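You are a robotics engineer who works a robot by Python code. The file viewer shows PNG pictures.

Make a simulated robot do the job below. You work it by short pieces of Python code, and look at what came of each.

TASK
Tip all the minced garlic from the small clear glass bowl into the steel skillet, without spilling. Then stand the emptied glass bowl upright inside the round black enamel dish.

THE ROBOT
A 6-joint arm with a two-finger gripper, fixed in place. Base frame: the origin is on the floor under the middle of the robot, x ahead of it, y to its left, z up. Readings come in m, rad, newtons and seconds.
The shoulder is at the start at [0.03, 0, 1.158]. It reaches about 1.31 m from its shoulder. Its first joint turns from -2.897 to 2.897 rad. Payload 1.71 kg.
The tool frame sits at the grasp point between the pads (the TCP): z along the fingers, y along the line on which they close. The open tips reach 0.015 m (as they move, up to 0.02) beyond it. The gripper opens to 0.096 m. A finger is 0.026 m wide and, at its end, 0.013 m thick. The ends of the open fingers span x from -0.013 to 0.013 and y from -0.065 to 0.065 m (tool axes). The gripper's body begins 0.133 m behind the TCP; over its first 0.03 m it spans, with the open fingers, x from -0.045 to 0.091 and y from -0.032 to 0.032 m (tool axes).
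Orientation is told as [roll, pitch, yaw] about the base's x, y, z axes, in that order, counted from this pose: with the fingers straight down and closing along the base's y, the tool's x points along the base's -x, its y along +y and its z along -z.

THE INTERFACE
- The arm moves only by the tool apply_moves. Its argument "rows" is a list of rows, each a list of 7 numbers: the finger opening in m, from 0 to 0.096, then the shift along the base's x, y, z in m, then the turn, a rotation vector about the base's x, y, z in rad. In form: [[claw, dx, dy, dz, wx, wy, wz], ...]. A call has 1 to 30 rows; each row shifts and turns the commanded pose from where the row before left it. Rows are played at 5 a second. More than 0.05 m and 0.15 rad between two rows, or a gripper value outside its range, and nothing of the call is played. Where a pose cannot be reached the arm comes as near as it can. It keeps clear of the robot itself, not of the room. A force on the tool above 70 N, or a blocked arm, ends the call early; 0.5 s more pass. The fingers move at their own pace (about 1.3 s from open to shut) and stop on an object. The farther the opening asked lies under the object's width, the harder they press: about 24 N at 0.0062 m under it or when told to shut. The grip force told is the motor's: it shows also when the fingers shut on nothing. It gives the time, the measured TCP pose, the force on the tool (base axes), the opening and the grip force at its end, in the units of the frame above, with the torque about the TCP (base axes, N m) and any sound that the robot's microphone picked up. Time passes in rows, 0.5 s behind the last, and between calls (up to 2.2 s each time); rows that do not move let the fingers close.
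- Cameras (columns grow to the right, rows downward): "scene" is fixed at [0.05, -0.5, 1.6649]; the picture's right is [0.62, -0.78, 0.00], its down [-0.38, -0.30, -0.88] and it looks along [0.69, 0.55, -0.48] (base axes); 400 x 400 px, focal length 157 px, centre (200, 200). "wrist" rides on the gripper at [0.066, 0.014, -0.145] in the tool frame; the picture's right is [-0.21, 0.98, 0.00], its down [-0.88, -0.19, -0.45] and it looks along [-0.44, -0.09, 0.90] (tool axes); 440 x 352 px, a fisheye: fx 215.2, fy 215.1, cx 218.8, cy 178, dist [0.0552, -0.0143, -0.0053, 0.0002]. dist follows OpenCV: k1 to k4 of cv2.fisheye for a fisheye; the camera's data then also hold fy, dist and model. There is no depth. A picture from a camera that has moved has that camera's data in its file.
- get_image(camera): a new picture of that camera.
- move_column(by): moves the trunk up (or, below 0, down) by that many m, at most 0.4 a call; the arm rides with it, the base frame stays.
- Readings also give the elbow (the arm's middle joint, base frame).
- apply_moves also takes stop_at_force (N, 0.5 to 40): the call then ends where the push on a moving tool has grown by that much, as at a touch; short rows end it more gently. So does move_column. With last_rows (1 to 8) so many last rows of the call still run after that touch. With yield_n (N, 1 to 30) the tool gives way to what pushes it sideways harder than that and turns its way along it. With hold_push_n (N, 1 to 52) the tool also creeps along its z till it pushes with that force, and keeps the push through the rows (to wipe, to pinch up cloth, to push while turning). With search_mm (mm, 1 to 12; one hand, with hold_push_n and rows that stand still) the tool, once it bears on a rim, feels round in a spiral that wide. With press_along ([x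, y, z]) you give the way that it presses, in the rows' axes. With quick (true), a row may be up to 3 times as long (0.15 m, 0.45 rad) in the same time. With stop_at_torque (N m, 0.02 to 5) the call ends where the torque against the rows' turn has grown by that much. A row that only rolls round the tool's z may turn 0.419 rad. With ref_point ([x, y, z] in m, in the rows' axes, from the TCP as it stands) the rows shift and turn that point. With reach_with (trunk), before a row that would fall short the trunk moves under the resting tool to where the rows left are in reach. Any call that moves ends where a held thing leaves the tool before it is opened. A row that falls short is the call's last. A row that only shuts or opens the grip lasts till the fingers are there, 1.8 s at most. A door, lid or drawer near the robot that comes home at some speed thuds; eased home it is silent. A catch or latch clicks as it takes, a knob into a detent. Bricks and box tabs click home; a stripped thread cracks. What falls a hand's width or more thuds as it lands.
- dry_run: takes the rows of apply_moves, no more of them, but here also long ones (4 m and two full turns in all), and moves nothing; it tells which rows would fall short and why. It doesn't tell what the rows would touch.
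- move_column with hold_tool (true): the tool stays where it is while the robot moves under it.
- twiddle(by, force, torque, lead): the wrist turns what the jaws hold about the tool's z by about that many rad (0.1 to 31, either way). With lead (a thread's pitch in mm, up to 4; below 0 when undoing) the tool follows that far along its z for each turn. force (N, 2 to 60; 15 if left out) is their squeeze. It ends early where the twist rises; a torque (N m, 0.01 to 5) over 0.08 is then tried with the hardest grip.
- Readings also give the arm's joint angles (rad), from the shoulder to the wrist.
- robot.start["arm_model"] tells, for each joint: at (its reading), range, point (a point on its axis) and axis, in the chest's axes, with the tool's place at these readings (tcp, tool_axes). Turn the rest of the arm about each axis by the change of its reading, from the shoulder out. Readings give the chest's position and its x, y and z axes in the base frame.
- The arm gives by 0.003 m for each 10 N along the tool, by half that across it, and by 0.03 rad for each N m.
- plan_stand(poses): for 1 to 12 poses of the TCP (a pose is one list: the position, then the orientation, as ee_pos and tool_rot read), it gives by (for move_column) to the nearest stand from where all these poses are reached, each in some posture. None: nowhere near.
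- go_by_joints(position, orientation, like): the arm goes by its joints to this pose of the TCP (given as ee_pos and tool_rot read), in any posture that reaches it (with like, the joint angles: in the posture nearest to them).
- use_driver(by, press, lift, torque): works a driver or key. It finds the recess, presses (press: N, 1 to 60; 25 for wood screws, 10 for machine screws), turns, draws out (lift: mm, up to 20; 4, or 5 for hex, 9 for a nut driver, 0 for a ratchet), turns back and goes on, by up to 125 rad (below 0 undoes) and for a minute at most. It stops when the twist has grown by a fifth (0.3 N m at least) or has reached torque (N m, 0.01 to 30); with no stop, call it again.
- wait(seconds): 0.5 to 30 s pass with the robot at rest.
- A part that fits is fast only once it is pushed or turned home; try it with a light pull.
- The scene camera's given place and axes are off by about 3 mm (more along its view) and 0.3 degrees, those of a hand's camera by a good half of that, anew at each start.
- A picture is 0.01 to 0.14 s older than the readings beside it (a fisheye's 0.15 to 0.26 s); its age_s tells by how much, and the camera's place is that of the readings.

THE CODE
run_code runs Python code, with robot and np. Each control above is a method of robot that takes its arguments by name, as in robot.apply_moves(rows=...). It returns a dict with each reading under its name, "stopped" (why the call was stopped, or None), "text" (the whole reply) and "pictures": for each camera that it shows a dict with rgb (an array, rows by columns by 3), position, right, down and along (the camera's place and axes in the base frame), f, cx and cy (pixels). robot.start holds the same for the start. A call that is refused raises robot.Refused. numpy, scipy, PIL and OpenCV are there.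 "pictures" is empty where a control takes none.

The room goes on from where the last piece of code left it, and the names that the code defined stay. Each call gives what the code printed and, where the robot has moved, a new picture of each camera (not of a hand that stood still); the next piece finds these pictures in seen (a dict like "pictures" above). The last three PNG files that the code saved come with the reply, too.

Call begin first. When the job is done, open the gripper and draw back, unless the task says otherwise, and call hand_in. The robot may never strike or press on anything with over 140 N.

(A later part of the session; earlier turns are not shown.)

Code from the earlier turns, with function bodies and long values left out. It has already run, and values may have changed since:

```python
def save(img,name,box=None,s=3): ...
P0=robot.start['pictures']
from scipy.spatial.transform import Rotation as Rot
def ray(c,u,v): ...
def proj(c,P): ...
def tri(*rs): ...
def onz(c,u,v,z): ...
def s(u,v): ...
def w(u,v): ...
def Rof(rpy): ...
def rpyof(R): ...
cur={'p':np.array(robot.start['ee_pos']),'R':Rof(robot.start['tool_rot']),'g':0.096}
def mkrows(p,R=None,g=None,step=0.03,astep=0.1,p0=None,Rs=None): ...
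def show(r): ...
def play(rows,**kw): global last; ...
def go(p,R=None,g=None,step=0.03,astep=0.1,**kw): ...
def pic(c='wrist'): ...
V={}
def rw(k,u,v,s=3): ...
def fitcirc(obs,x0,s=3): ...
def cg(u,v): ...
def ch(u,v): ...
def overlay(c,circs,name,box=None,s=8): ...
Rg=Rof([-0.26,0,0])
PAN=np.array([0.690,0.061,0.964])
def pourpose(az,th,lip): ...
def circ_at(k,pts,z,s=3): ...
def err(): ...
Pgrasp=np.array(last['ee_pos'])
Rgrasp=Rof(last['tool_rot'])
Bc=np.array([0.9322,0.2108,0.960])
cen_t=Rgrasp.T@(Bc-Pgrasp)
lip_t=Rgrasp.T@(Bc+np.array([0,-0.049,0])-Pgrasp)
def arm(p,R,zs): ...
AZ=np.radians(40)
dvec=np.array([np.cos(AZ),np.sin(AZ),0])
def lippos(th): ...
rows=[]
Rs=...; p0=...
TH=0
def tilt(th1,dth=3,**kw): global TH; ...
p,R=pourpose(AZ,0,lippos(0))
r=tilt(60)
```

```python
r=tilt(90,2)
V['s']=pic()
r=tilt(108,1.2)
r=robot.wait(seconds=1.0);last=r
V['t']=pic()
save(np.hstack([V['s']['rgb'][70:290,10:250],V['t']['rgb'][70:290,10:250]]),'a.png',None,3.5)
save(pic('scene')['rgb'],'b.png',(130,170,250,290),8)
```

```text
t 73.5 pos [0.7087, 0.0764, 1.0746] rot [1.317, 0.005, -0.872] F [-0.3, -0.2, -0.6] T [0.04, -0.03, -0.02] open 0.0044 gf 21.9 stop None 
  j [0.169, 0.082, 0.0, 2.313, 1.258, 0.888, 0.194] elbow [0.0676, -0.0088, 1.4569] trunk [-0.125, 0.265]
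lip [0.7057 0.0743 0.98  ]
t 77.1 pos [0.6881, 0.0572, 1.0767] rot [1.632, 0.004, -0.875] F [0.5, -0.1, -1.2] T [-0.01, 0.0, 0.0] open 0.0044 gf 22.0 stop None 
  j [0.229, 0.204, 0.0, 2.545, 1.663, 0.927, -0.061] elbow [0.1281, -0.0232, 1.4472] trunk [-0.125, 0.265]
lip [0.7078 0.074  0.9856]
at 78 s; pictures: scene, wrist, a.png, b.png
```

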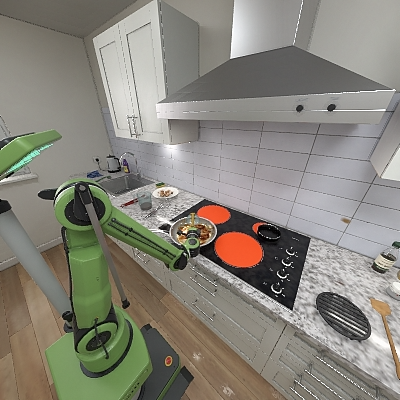

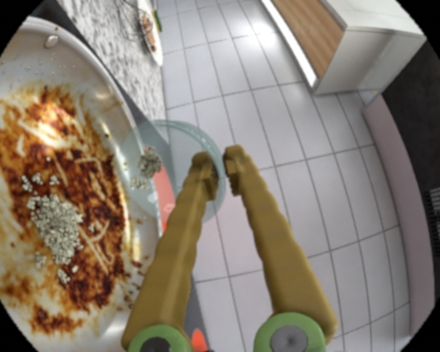

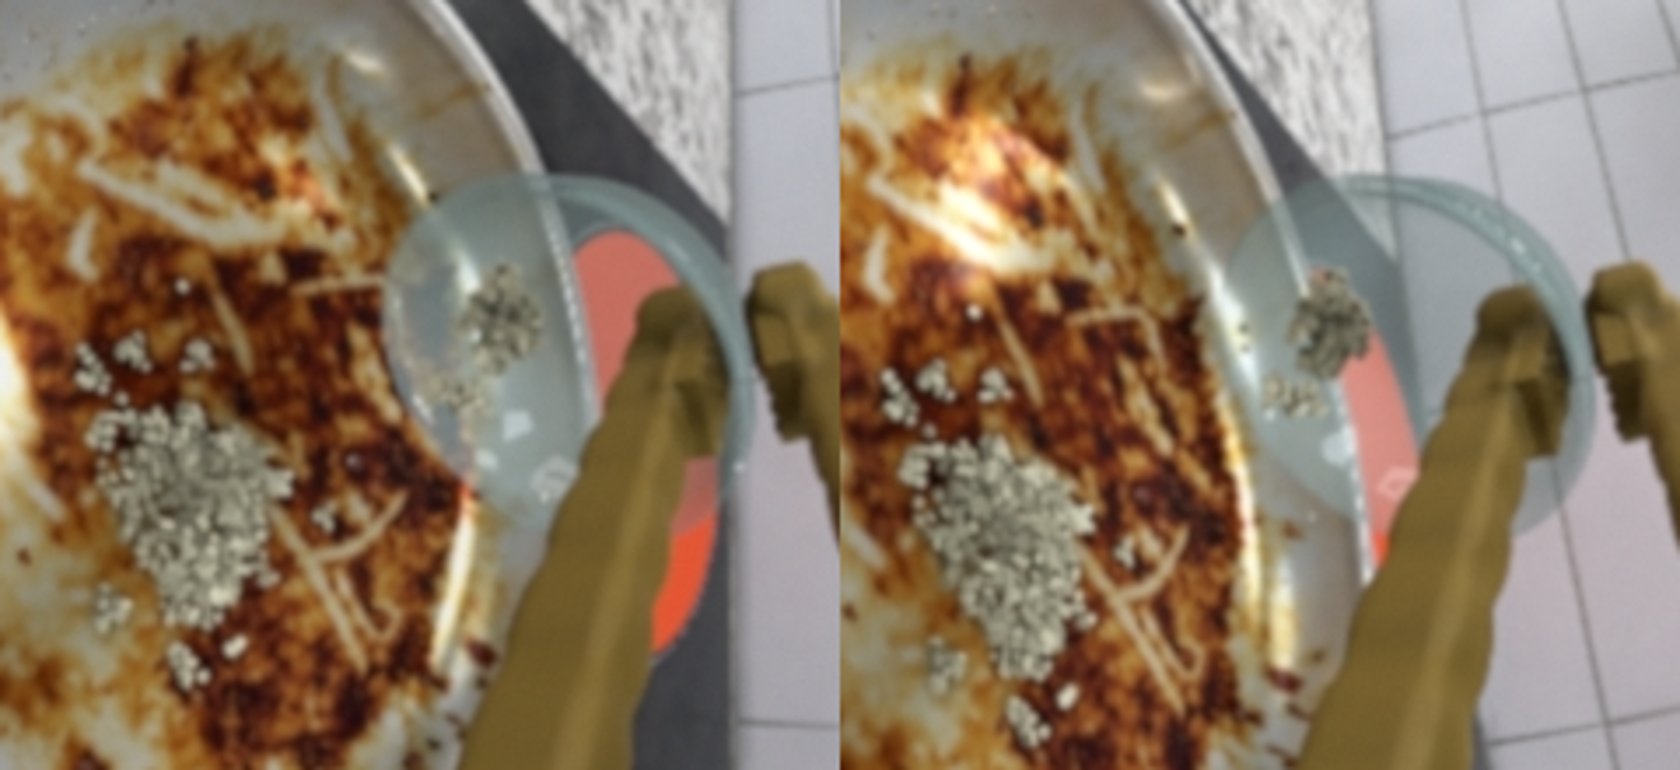

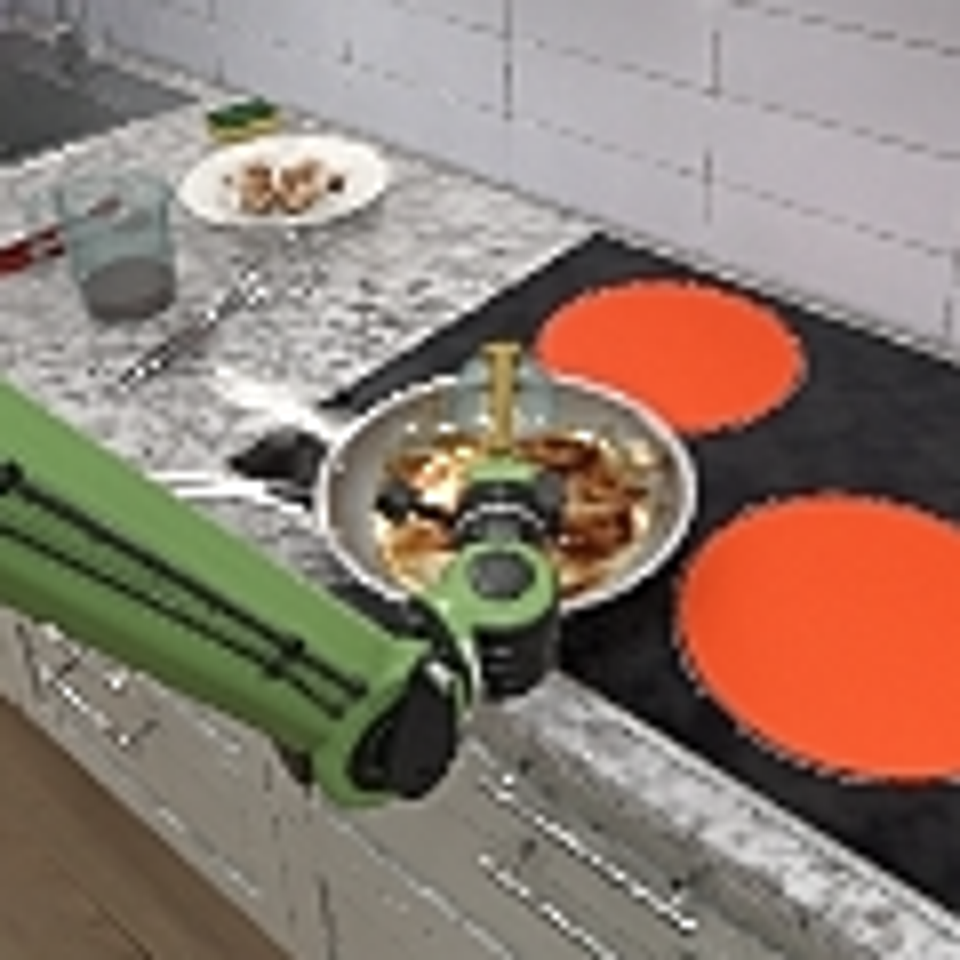

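```python
for k,pts in (('a',[(500,440),(700,390),(950,350)]),('b',[(200,380),(400,290),(580,232),(1100,168)])):
    for u,v in pts: print(k,onz(V[k],u/3,v/3,0.912))
Sc=pic('scene')
R=Rof(last['tool_rot']);p=np.array(last['ee_pos']);wc=p-0.252*R[:,2];print(wc)
overlay(Sc,[np.array([wc-R[:,1]*d for d in np.arange(-0.06,0.13,0.02)]),np.array([p-R[:,2]*d for d in np.arange(0,0.26,0.025)])],'a.png',(160,200,220,280),12)
```

```text
a [ 0.5428 -0.4158  0.912 ]
a [ 0.538 -0.277  0.912]
a [ 0.5401 -0.1041  0.912 ]
b [ 0.5562 -0.3126  0.912 ]
b [ 0.5462 -0.1439  0.912 ]
b [ 0.542  -0.0295  0.912 ]
b [0.5428 0.3028 0.912 ]
[ 0.4947 -0.1044  1.0593]
at 78 s; pictures: a.png
```

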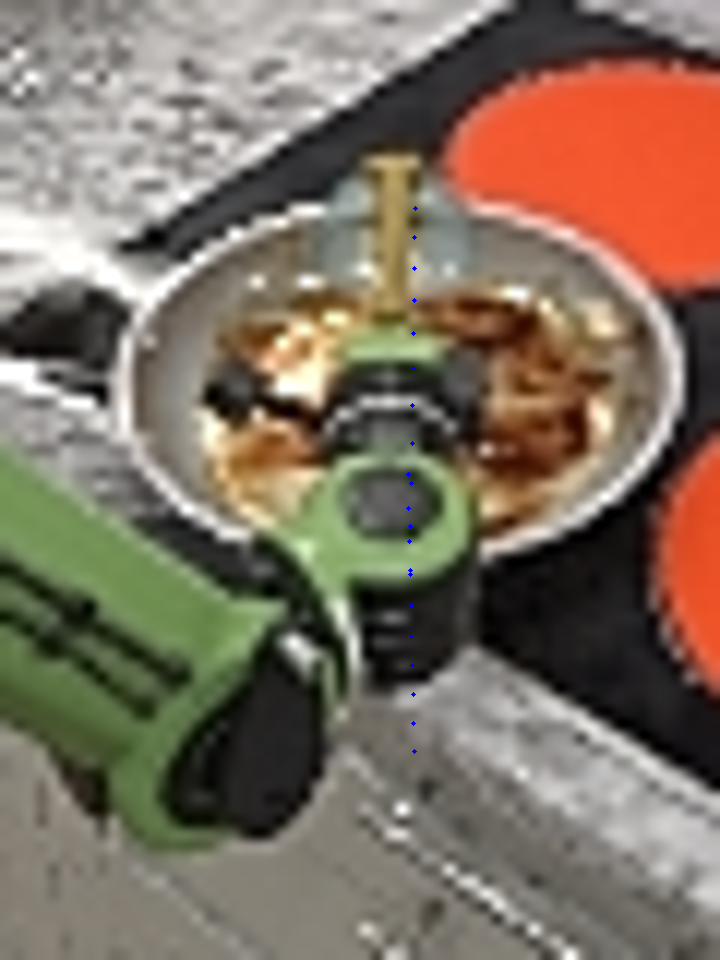

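```python
def lippos(th):
    z=np.interp(th,[0,45,75,105,108,120,135,150,165],[1.04,1.0,0.98,0.98,0.9834,1.003,1.042,1.09,1.13])
    o=np.interp(th,[108,120],[0.02,0.0])
    return np.array([0.690,0.061,z])+o*dvec
r=tilt(122,1.0,stop_at_force=8)
r=robot.wait(seconds=1.0);last=r
V['u']=pic()
save(V['u']['rgb'],'a.png',(0,60,260,300),4)
save(pic('scene')['rgb'],'b.png',(130,170,250,290),8)
```

```text
t 81.5 pos [0.6559, 0.032, 1.0915] rot [1.873, 0.0, -0.874] F [1.0, 0.9, -1.4] T [-0.05, 0.0, 0.02] open 0.0044 gf 22.4 stop None 
  j [0.281, 0.288, 0.0, 2.691, 1.944, 1.014, -0.215] elbow [0.1667, -0.0378, 1.439] trunk [-0.125, 0.265]
lip [0.6919 0.062  1.0092]
at 82 s; pictures: scene, wrist, a.png, b.png
```

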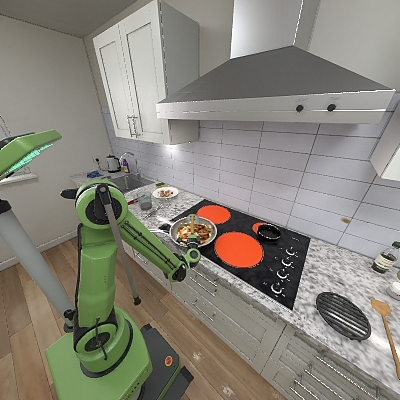

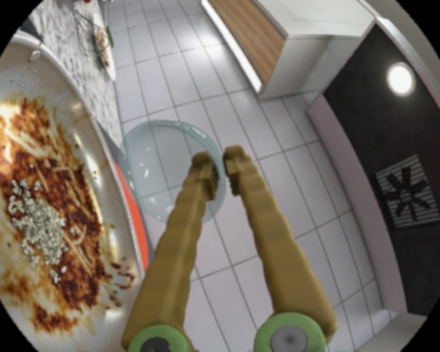

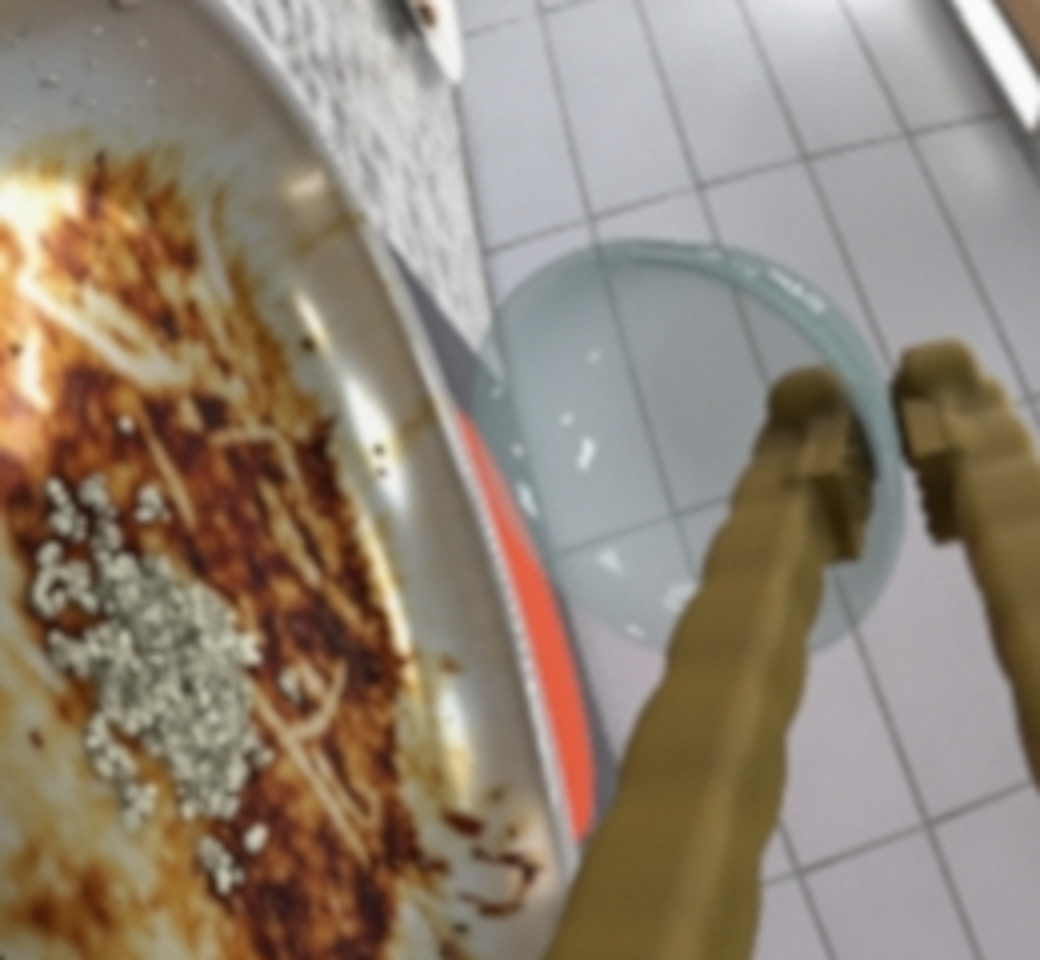

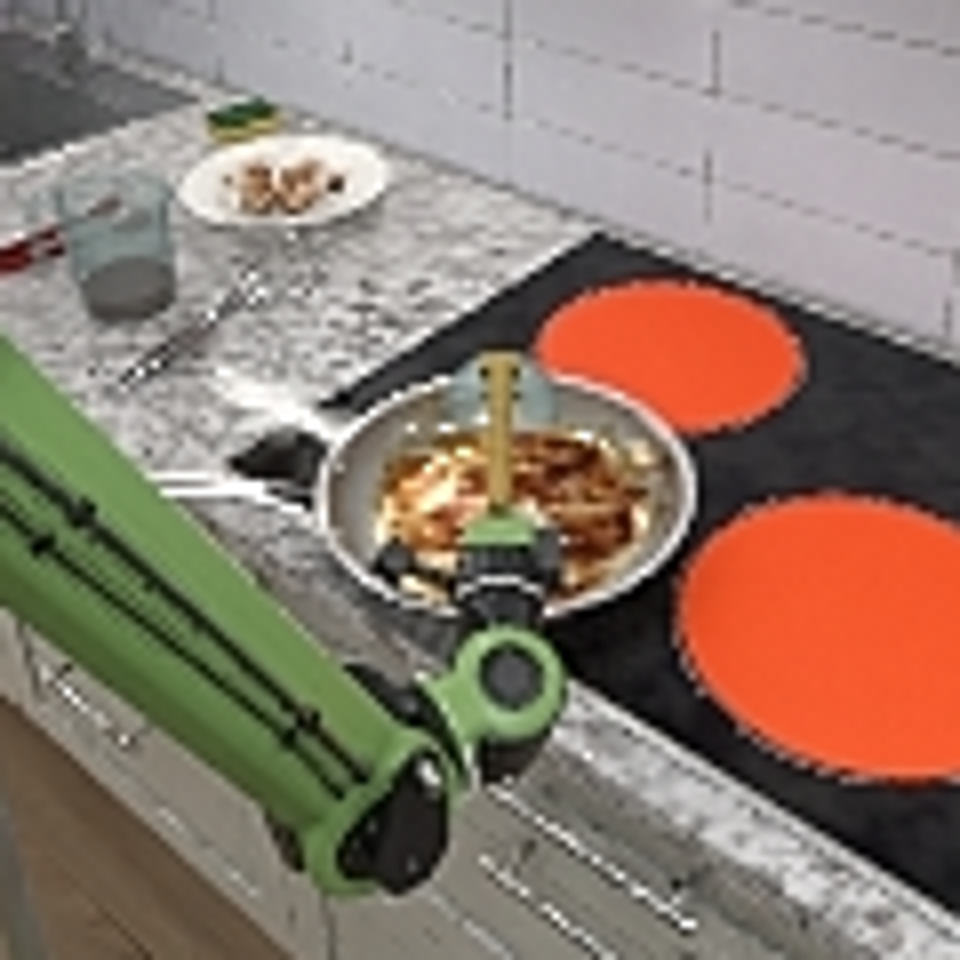

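```python
r=tilt(130,1.5,stop_at_force=8)
r=robot.wait(seconds=1.5);last=r
V['v']=pic()
r=tilt(100,2.5)
r=tilt(0,3.5)
V['w']=pic()
save(V['v']['rgb'],'a.png',(0,60,260,300),4)
```

```text
t 84.1 pos [0.647, 0.0252, 1.1037] rot [2.016, 0.001, -0.878] F [-0.3, 0.2, -0.8] T [-0.01, 0.03, 0.0] open 0.0044 gf 22.3 stop None 
  j [0.276, 0.344, 0.0, 2.751, 2.108, 1.042, -0.302] elbow [0.1927, -0.0473, 1.4282] trunk [-0.125, 0.265]
lip [0.6917 0.0623 1.0289]
t 88.5 pos [0.6958, 0.0661, 1.0738] rot [1.492, 0.005, -0.875] F [0.3, 0.1, -1.6] T [-0.04, -0.01, 0.03] open 0.0044 gf 21.8 stop None 
  j [0.206, 0.138, 0.0, 2.44, 1.487, 0.902, 0.047] elbow [0.1018, -0.0141, 1.4536] trunk [-0.125, 0.265]
lip [0.7055 0.0746 0.98  ]
t 94.8 pos [0.7791, 0.1338, 1.0356] rot [-0.254, -0.007, -0.872] F [0.7, -0.1, -0.8] T [0.05, -0.04, 0.01] open 0.0044 gf 22.3 stop None 
  j [-0.223, 0.515, 0.0, 1.792, -0.127, 1.777, 1.086] elbow [0.2705, 0.0521, 1.393] trunk [-0.125, 0.265]
lip [0.7067 0.0729 1.0392]
at 95 s; pictures: scene, wrist, a.png
```

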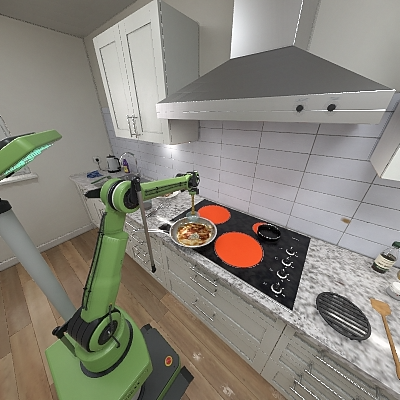

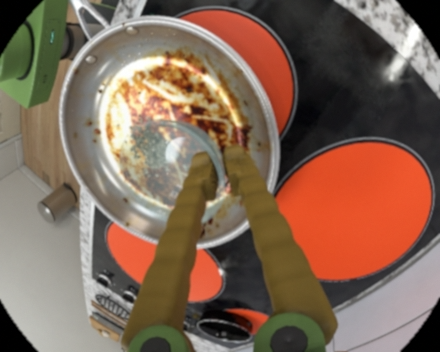

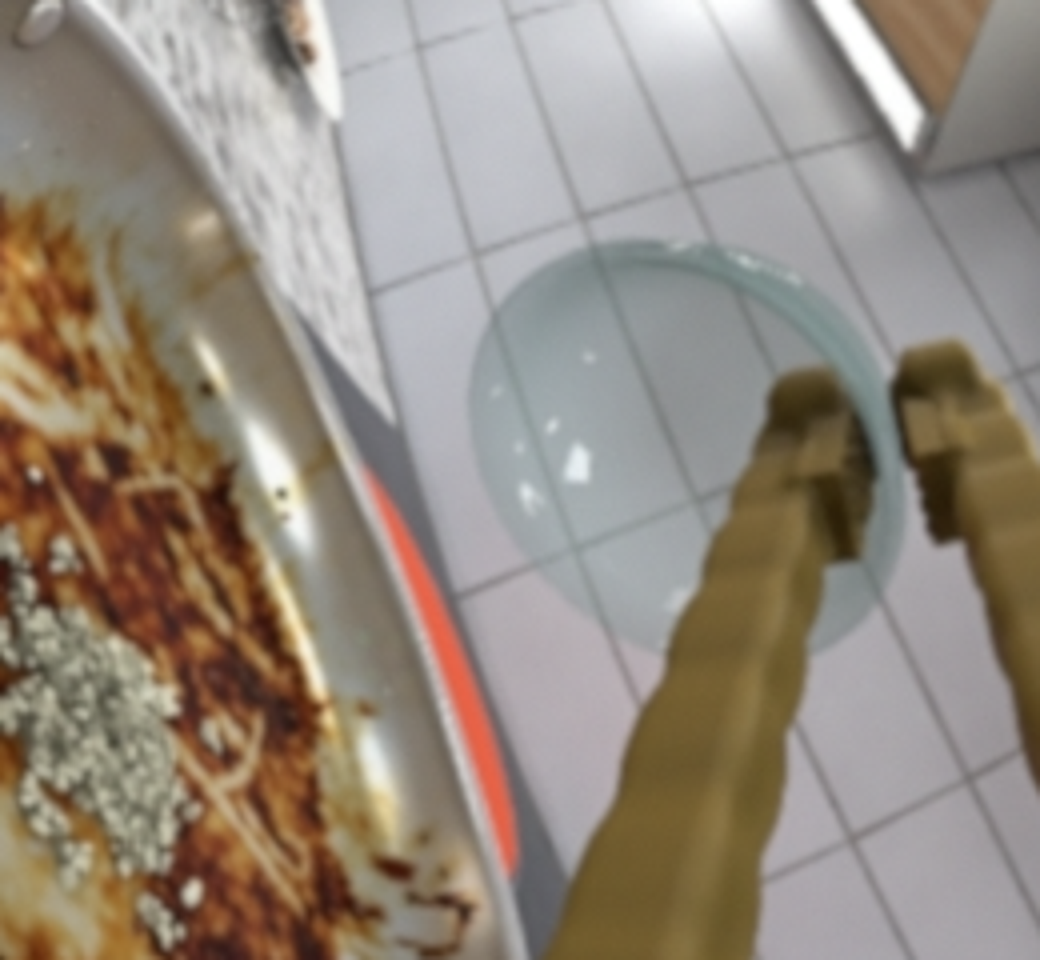

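```python
r=go(cur['p']+np.array([0,0,0.03]),step=0.015)
r=robot.move_column(by=0.2,hold_tool=True);show(r);last=r
cur['p']=np.array(r['ee_pos']);cur['R']=Rof(r['tool_rot'])
r=go([0.80,-0.17,1.07],Rg,step=0.02,astep=0.07)
robot.wait(seconds=0.5)
V['x']=pic()
r=go([0.97,-0.36,1.07],Rg,step=0.02)
robot.wait(seconds=0.5)
V['y']=pic()
DISH=[1.021,-0.3475,0.9514,0.0785]
overlay(V['x'],[DISH],'a.png',None,3)
overlay(V['y'],[DISH],'b.png',(100,80,340,290),5)
```

```text
t 95.9 pos [0.7795, 0.1335, 1.0658] rot [-0.254, -0.007, -0.872] F [-0.3, 0.2, -1.2] T [0.02, -0.04, 0.02] open 0.0044 gf 22.4 stop None 
  j [-0.222, 0.501, 0.0, 1.733, -0.127, 1.777, 1.084] elbow [0.2625, 0.0562, 1.3947] trunk [-0.125, 0.265]
t 99.5 pos [0.7795, 0.1333, 1.0654] rot [-0.254, -0.007, -0.872] F [-1.0, -0.2, -1.8] T [0.0, -0.05, 0.01] open 0.0044 gf 21.9 stop None 
  j [-0.222, 0.641, 0.0, 2.107, -0.127, 1.777, 1.084] elbow [0.32, 0.0668, 1.5578] trunk [-0.325, 0.065]
t 103.2 pos [0.799, -0.17, 1.0702] rot [-0.265, 0.004, -0.002] F [-0.9, 0.4, -1.8] T [0.03, 0.0, 0.0] open 0.0047 gf 21.9 stop None 
  j [0.138, 0.574, 0.0, 2.147, -0.264, 1.524, -0.129] elbow [0.2987, -0.0381, 1.5778] trunk [-0.325, 0.065]
t 106.7 pos [0.969, -0.3614, 1.0696] rot [-0.262, 0.001, -0.004] F [-0.6, 0.7, -0.4] T [0.05, -0.04, -0.01] open 0.0047 gf 22.1 stop None 
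  j [0.312, 0.984, 0.0, 1.801, -0.243, 1.478, -0.297] elbow [0.4257, -0.1302, 1.4326] trunk [-0.325, 0.065]
at 107 s; pictures: scene, wrist, a.png, b.png
```

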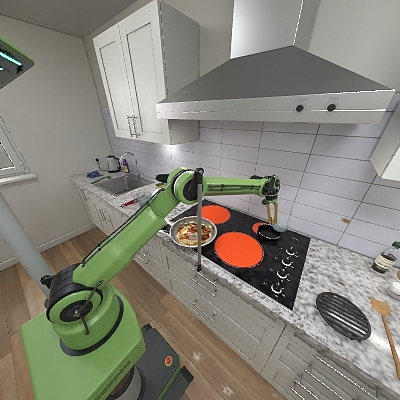

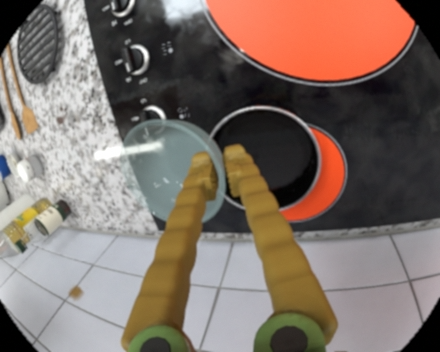

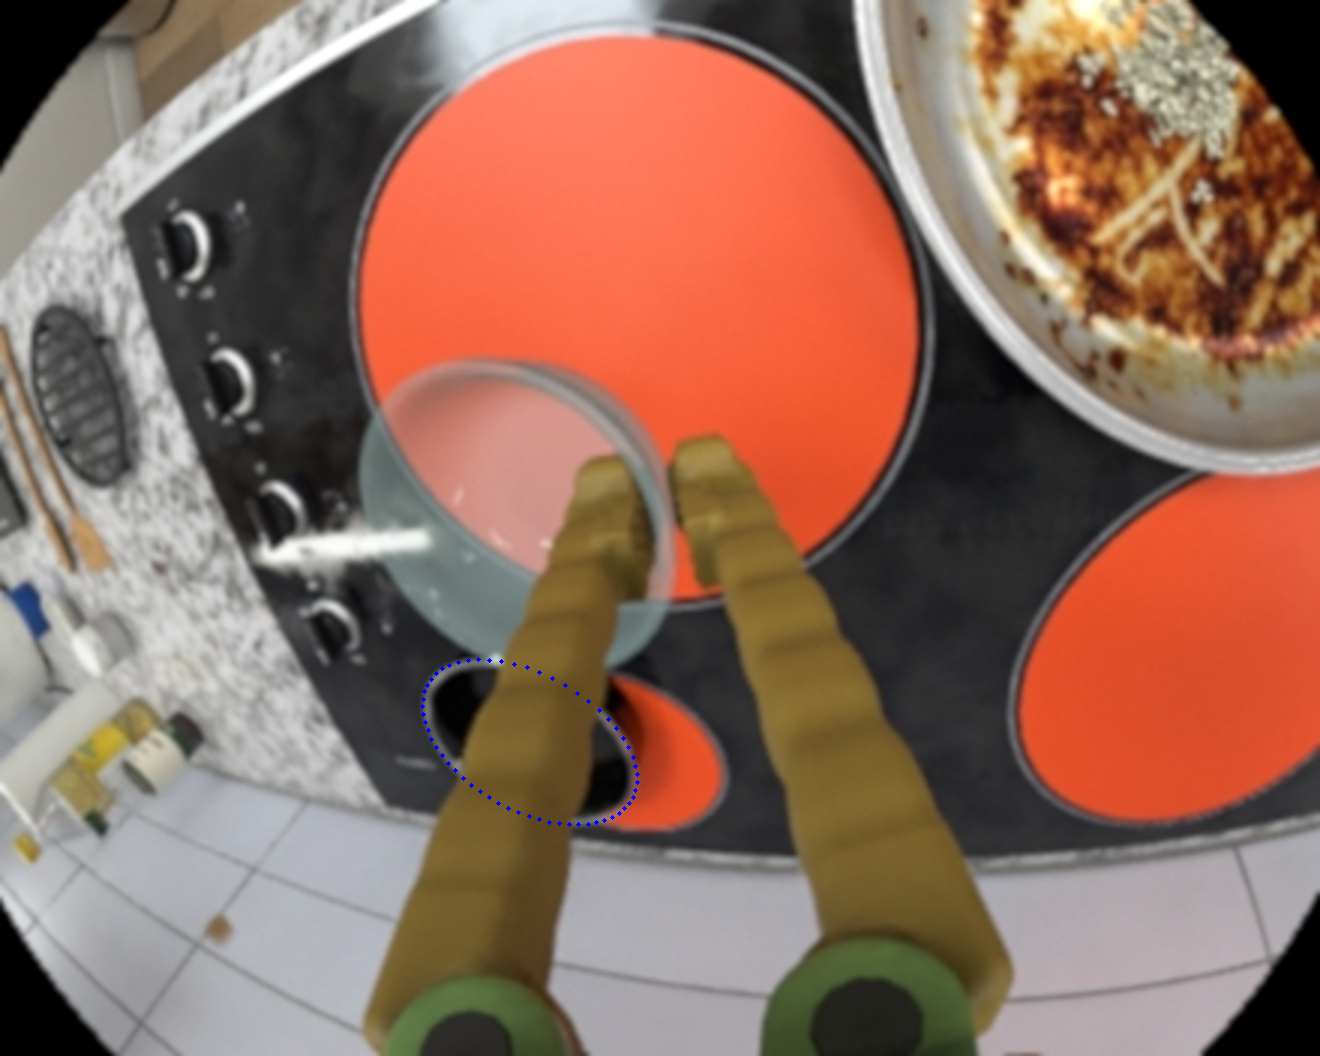

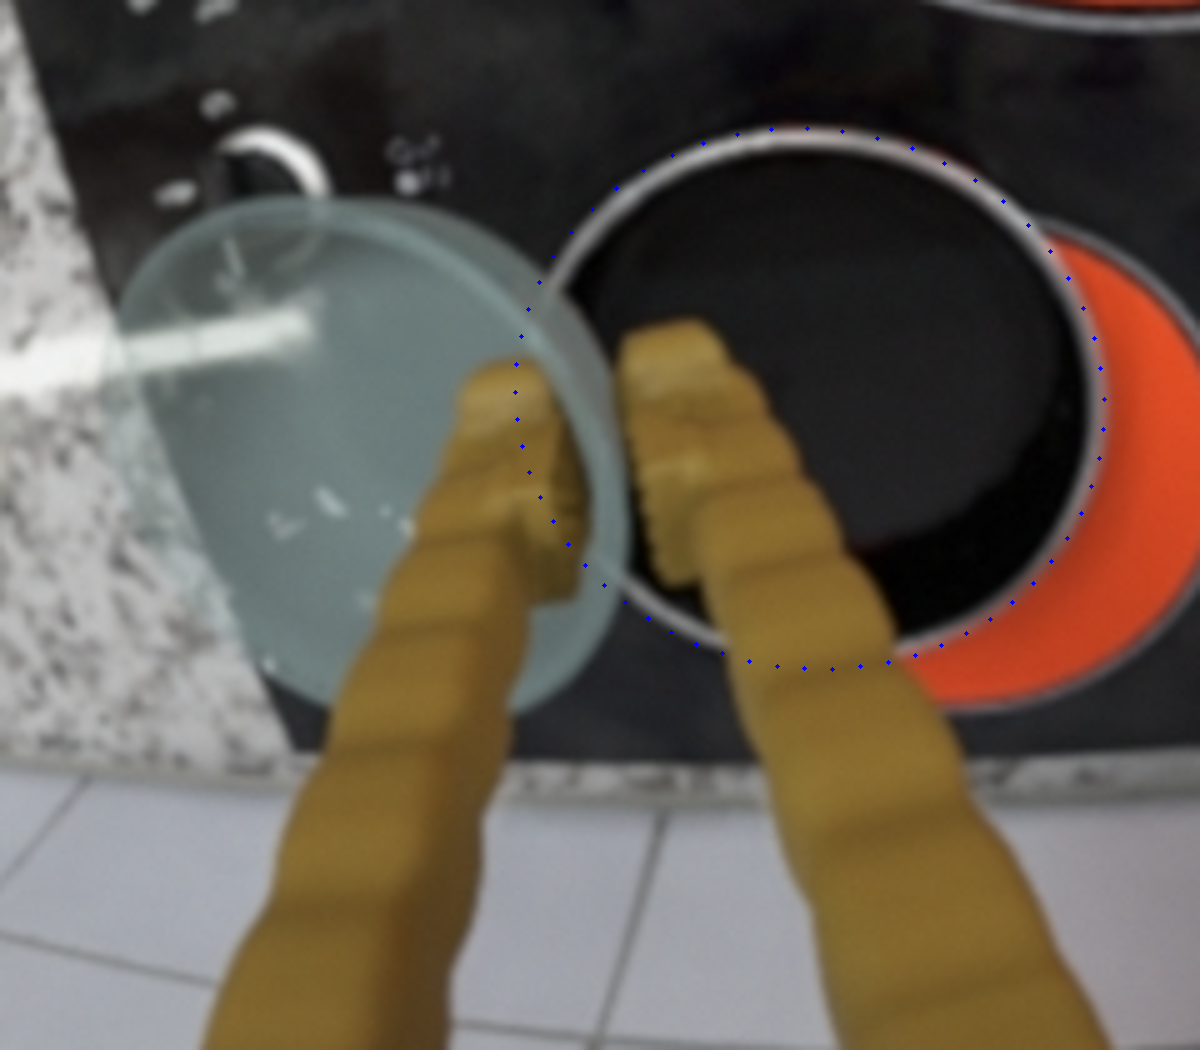

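```python
tgt=np.array([1.020,-0.353,0.960])
Pp=tgt-Rg@cen_t;print(Pp)
r=go(Pp+np.array([0,0,0.09]),Rg,step=0.015)
r=go(Pp+np.array([0,0,0.05]),Rg,step=0.01)
r=robot.wait(seconds=0.6);last=r;show(r)
V['z']=pic()
c=np.array(r['ee_pos'])+Rof(r['tool_rot'])@cen_t;print(c)
overlay(V['z'],[DISH,[*c,0.049]],'b.png',(80,70,320,280),5)
```

```text
[ 1.0198 -0.3074  0.9557]
t 108.9 pos [1.0178, -0.3082, 1.0458] rot [-0.26, 0.001, -0.004] F [0.6, 0.1, -1.4] T [0.05, 0.01, 0.01] open 0.0047 gf 21.5 stop None 
  j [0.246, 1.096, 0.0, 1.747, -0.248, 1.494, -0.23] elbow [0.4613, -0.1075, 1.3857] trunk [-0.325, 0.065]
t 110.5 pos [1.0191, -0.3081, 1.0068] rot [-0.26, 0.001, -0.004] F [0.7, 1.0, -1.1] T [0.03, -0.01, -0.02] open 0.0047 gf 21.5 stop None 
  j [0.246, 1.126, 0.0, 1.805, -0.248, 1.494, -0.23] elbow [0.4655, -0.1071, 1.3729] trunk [-0.325, 0.065]
t 111.1 pos [1.0191, -0.3081, 1.0069] rot [-0.262, 0.001, -0.004] F [-0.2, 1.1, -0.5] T [0.02, 0.04, -0.02] open 0.0047 gf 22.1 stop None 
  j [0.246, 1.126, 0.0, 1.803, -0.248, 1.494, -0.23] elbow [0.4655, -0.1071, 1.3729] trunk [-0.325, 0.065]
[ 1.0191 -0.3537  1.0113]
at 111 s; pictures: scene, wrist, b.png
```

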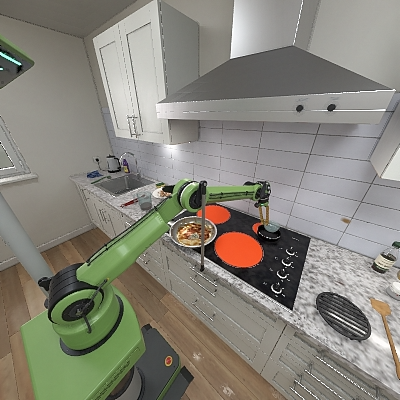

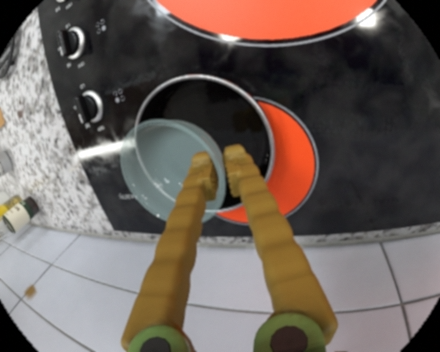

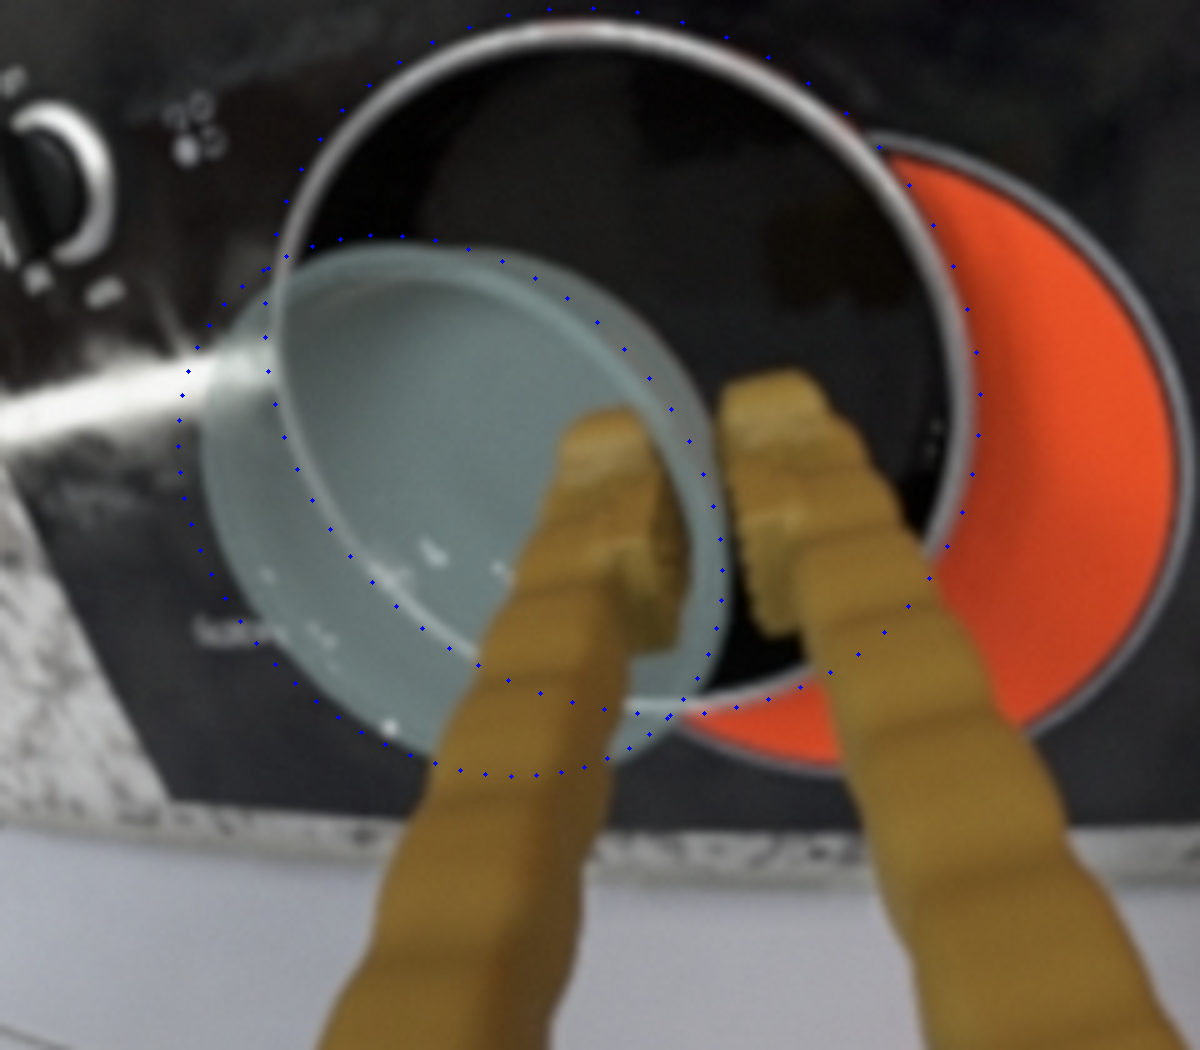

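```python
r=go(Pp+np.array([0.001,0.001,0.016]),Rg,step=0.005,stop_at_force=3)
if not r['stopped']:
    r=go(cur['p']+np.array([0,0,-0.02]),Rg,step=0.001,stop_at_force=2.5)
r=robot.wait(seconds=1.0);last=r;print(r['text'])
V['A']=pic()
c=np.array(r['ee_pos'])+Rof(r['tool_rot'])@cen_t;print(c)
overlay(V['A'],[DISH,[*c,0.049]],'b.png',(70,70,310,280),5)
```

```text
t 112.9 pos [1.0201, -0.3076, 0.9712] rot [-0.262, 0.001, -0.004] F [-0.1, 0.4, -0.9] T [0.03, 0.01, 0.0] open 0.0047 gf 22.5 stop None 
  j [0.244, 1.157, 0.0, 1.848, -0.25, 1.494, -0.23] elbow [0.4742, -0.1108, 1.3589] trunk [-0.325, 0.065]
!! clock: 116.6
ee_pos: [1.0179, -0.3055, 0.9571]
tool_rot: [-0.262, 0.001, -0.004]
force: [0.3, 0.7, 1.4]
torque: [0.01, -0.05, 0.0]
opening: 0.0046
gripper_force: 22.1
joint angles: [0.244, 1.168, 0.0, 1.871, -0.25, 1.496, -0.229]
elbow: [0.4758, -0.1103, 1.3545]
joints allow a turn about the tool's z of: [3.142, -2.618]
trunk travel left (down, up): [-0.325, 0.065]
chest position: [0.0182, -0.0005, 1.1568]
chest axes: [[0.9999, 0.0, -0.0159], [0.0, 1.0, 0.0], [0.0159, 0.0, 0.9999]]
stopped in row 16: the force on the tool changed by as much as was asked; the commanded pose now lies on the row's line, as far along as the tool got
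t 116.6 pos [1.0179, -0.3055, 0.9571] rot [-0.262, 0.001, -0.004] F [0.3, 0.7, 1.4] T [0.01, -0.05, 0.0] open 0.0046 gf 22.1 stop stopped in row 16: the force on the tool changed by as much as was asked; the commanded pose now lies on the row's line, as far along as the tool got 
  j [0.244, 1.168, 0.0, 1.871, -0.25, 1.496, -0.229] elbow [0.4758, -0.1103, 1.3545] trunk [-0.325, 0.065]
clock: 117.6
ee_pos: [1.02, -0.3069, 0.957]
tool_rot: [-0.262, 0.001, -0.004]
force: [-0.2, 0.7, 1.0]
mean force: [0.23, 0.18, 1.0]
torque: [-0.03, 0.01, 0.0]
opening: 0.0046
gripper_force: 21.8
joint angles: [0.244, 1.171, 0.0, 1.868, -0.25, 1.494, -0.229]
elbow: [0.4748, -0.1139, 1.3519]
trunk travel left (down, up): [-0.325, 0.065]
chest position: [0.0182, -0.0005, 1.1568]
chest axes: [[0.9999, 0.0, -0.0159], [0.0, 1.0, 0.0], [0.0159, 0.0, 0.9999]]
[ 1.02   -0.3525  0.9614]
at 118 s; pictures: scene, wrist, b.png
```

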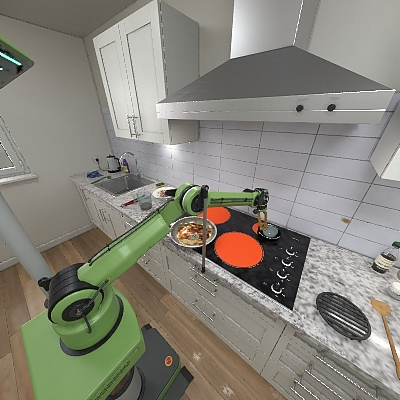

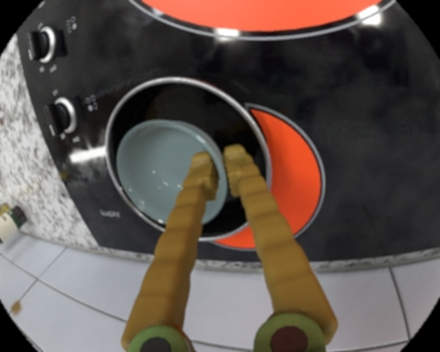

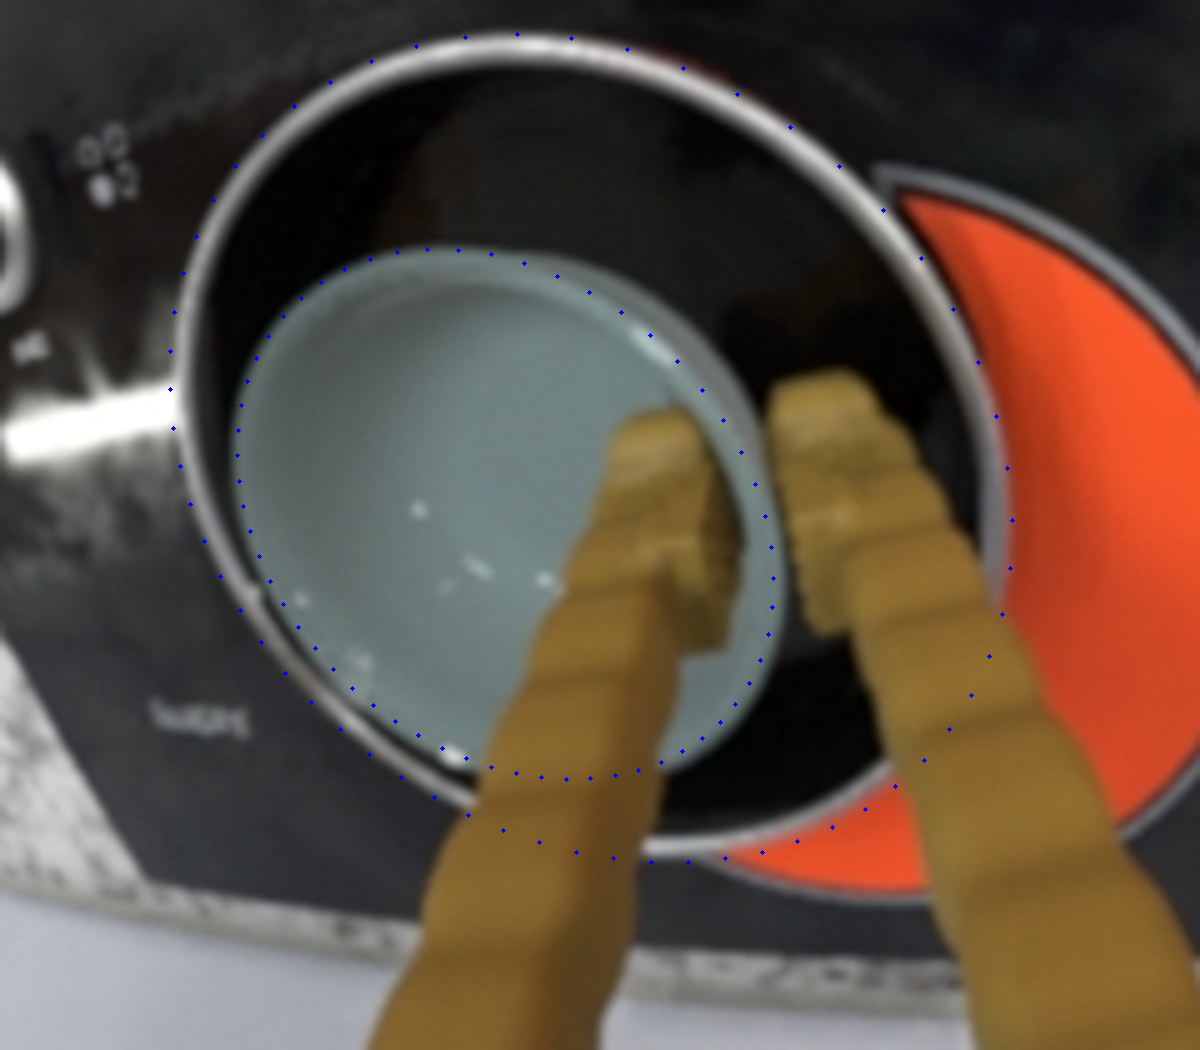

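```python
r=play([[0.018,0,0,0,0,0,0]]*3)
r=go(cur['p']-0.035*Rg[:,2],step=0.004,stop_at_force=4)
r=go(cur['p']-0.05*Rg[:,2],step=0.015)
r=go([1.0,-0.34,1.08],Rof([0,0,0]),g=0.096,step=0.015,astep=0.06)
r=robot.wait(seconds=1.0);last=r
V['B']=pic()
save(V['B']['rgb'],'b.png',(130,70,310,240),6)
```

```text
t 118.8 pos [1.0203, -0.3066, 0.9565] rot [-0.262, 0.002, -0.004] F [-0.4, 0.4, -0.8] T [-0.01, -0.03, 0.01] open 0.018 gf 0.1 stop None 
  j [0.243, 1.173, 0.0, 1.868, -0.25, 1.496, -0.229] elbow [0.4749, -0.1112, 1.3513] trunk [-0.325, 0.065]
t 121.0 pos [1.0195, -0.2968, 0.9917] rot [-0.264, 0.002, -0.004] F [-0.6, 0.6, -0.3] T [0.0, 0.0, -0.01] open 0.018 gf 0.1 stop None 
  j [0.236, 1.134, 0.0, 1.827, -0.251, 1.497, -0.22] elbow [0.4688, -0.1033, 1.3689] trunk [-0.325, 0.065]
t 122.3 pos [1.0187, -0.2859, 1.0414] rot [-0.262, 0.002, -0.004] F [-0.7, 0.6, -0.4] T [-0.02, -0.02, -0.02] open 0.018 gf 0.1 stop None 
  j [0.223, 1.087, 0.0, 1.765, -0.251, 1.501, -0.209] elbow [0.4591, -0.0978, 1.39] trunk [-0.325, 0.065]
t 123.8 pos [1.0001, -0.341, 1.0811] rot [-0.001, 0.004, 0.005] F [0.0, -0.1, 0.3] T [0.02, -0.01, 0.0] open 0.096 gf 0.0 stop None 
  j [0.344, 1.122, 0.0, 1.627, 0.003, 1.559, -0.349] elbow [0.4522, -0.1519, 1.3753] trunk [-0.325, 0.065]
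at 125 s; pictures: scene, wrist, b.png
```

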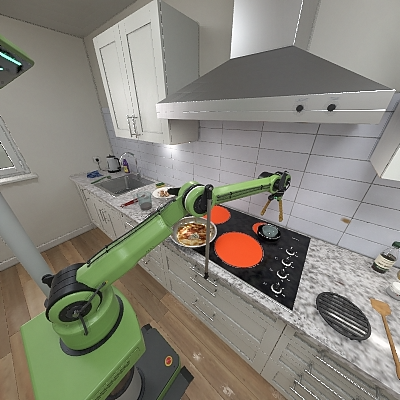

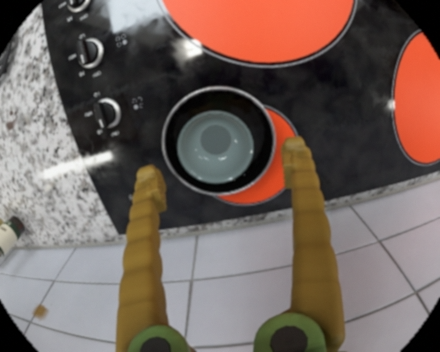

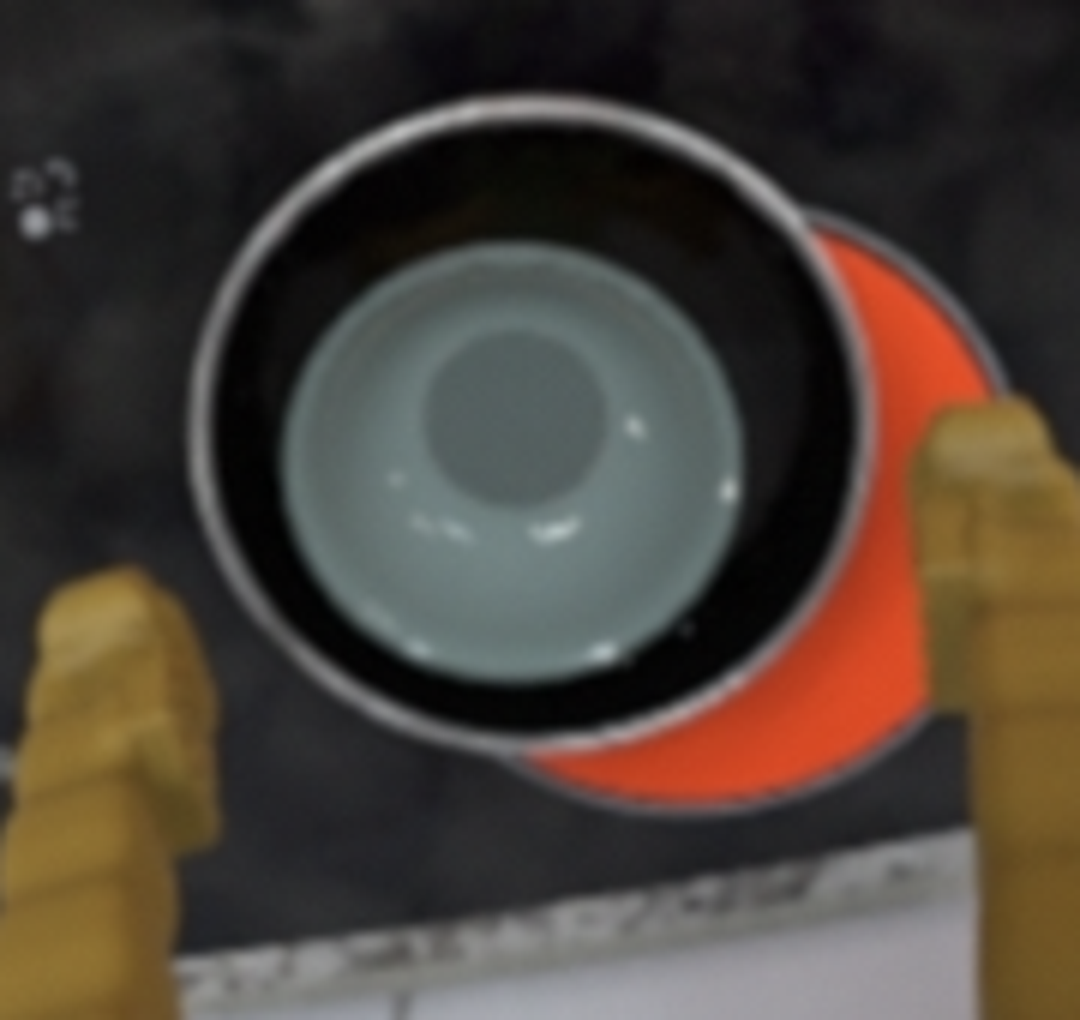

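```python
r=go([0.80,-0.15,1.16])
r=go([0.62,0.0,1.15])
robot.wait(seconds=0.6)
V['C']=pic()
r=go([0.48,-0.33,1.28])
robot.wait(seconds=1.0)
Sf=pic('scene')
save(np.hstack([V['b']['rgb'],V['C']['rgb']]),'a.png',None,2.2)
save(np.hstack([P0['scene']['rgb'][160:320,100:330],Sf['rgb'][160:320,100:330]]),'b.png',None,4)
```

```text
t 127.3 pos [0.8025, -0.1487, 1.161] rot [-0.003, 0.002, 0.005] F [-0.1, 0.5, -0.3] T [0.01, 0.01, 0.0] open 0.096 gf 0.0 stop None 
  j [0.194, 0.492, 0.0, 1.95, -0.002, 1.555, -0.199] elbow [0.2617, -0.0474, 1.5969] trunk [-0.325, 0.065]
t 129.3 pos [0.6247, -0.0022, 1.15] rot [-0.006, 0.002, 0.005] F [0.1, 0.3, -0.6] T [-0.01, 0.01, 0.01] open 0.096 gf 0.1 stop None 
  j [0.0, 0.157, 0.0, 2.114, -0.005, 1.557, -0.005] elbow [0.109, -0.0017, 1.6517] trunk [-0.325, 0.065]
t 133.5 pos [0.4823, -0.3314, 1.2799] rot [0.001, -0.001, 0.007] F [0.1, -0.4, -0.1] T [-0.01, 0.02, -0.01] open 0.096 gf 0.0 stop None 
  j [0.66, -0.009, 0.0, 1.829, 0.012, 1.559, -0.665] elbow [0.0274, 0.002, 1.656] trunk [-0.325, 0.065]
at 135 s; pictures: scene, wrist, a.png, b.png
```

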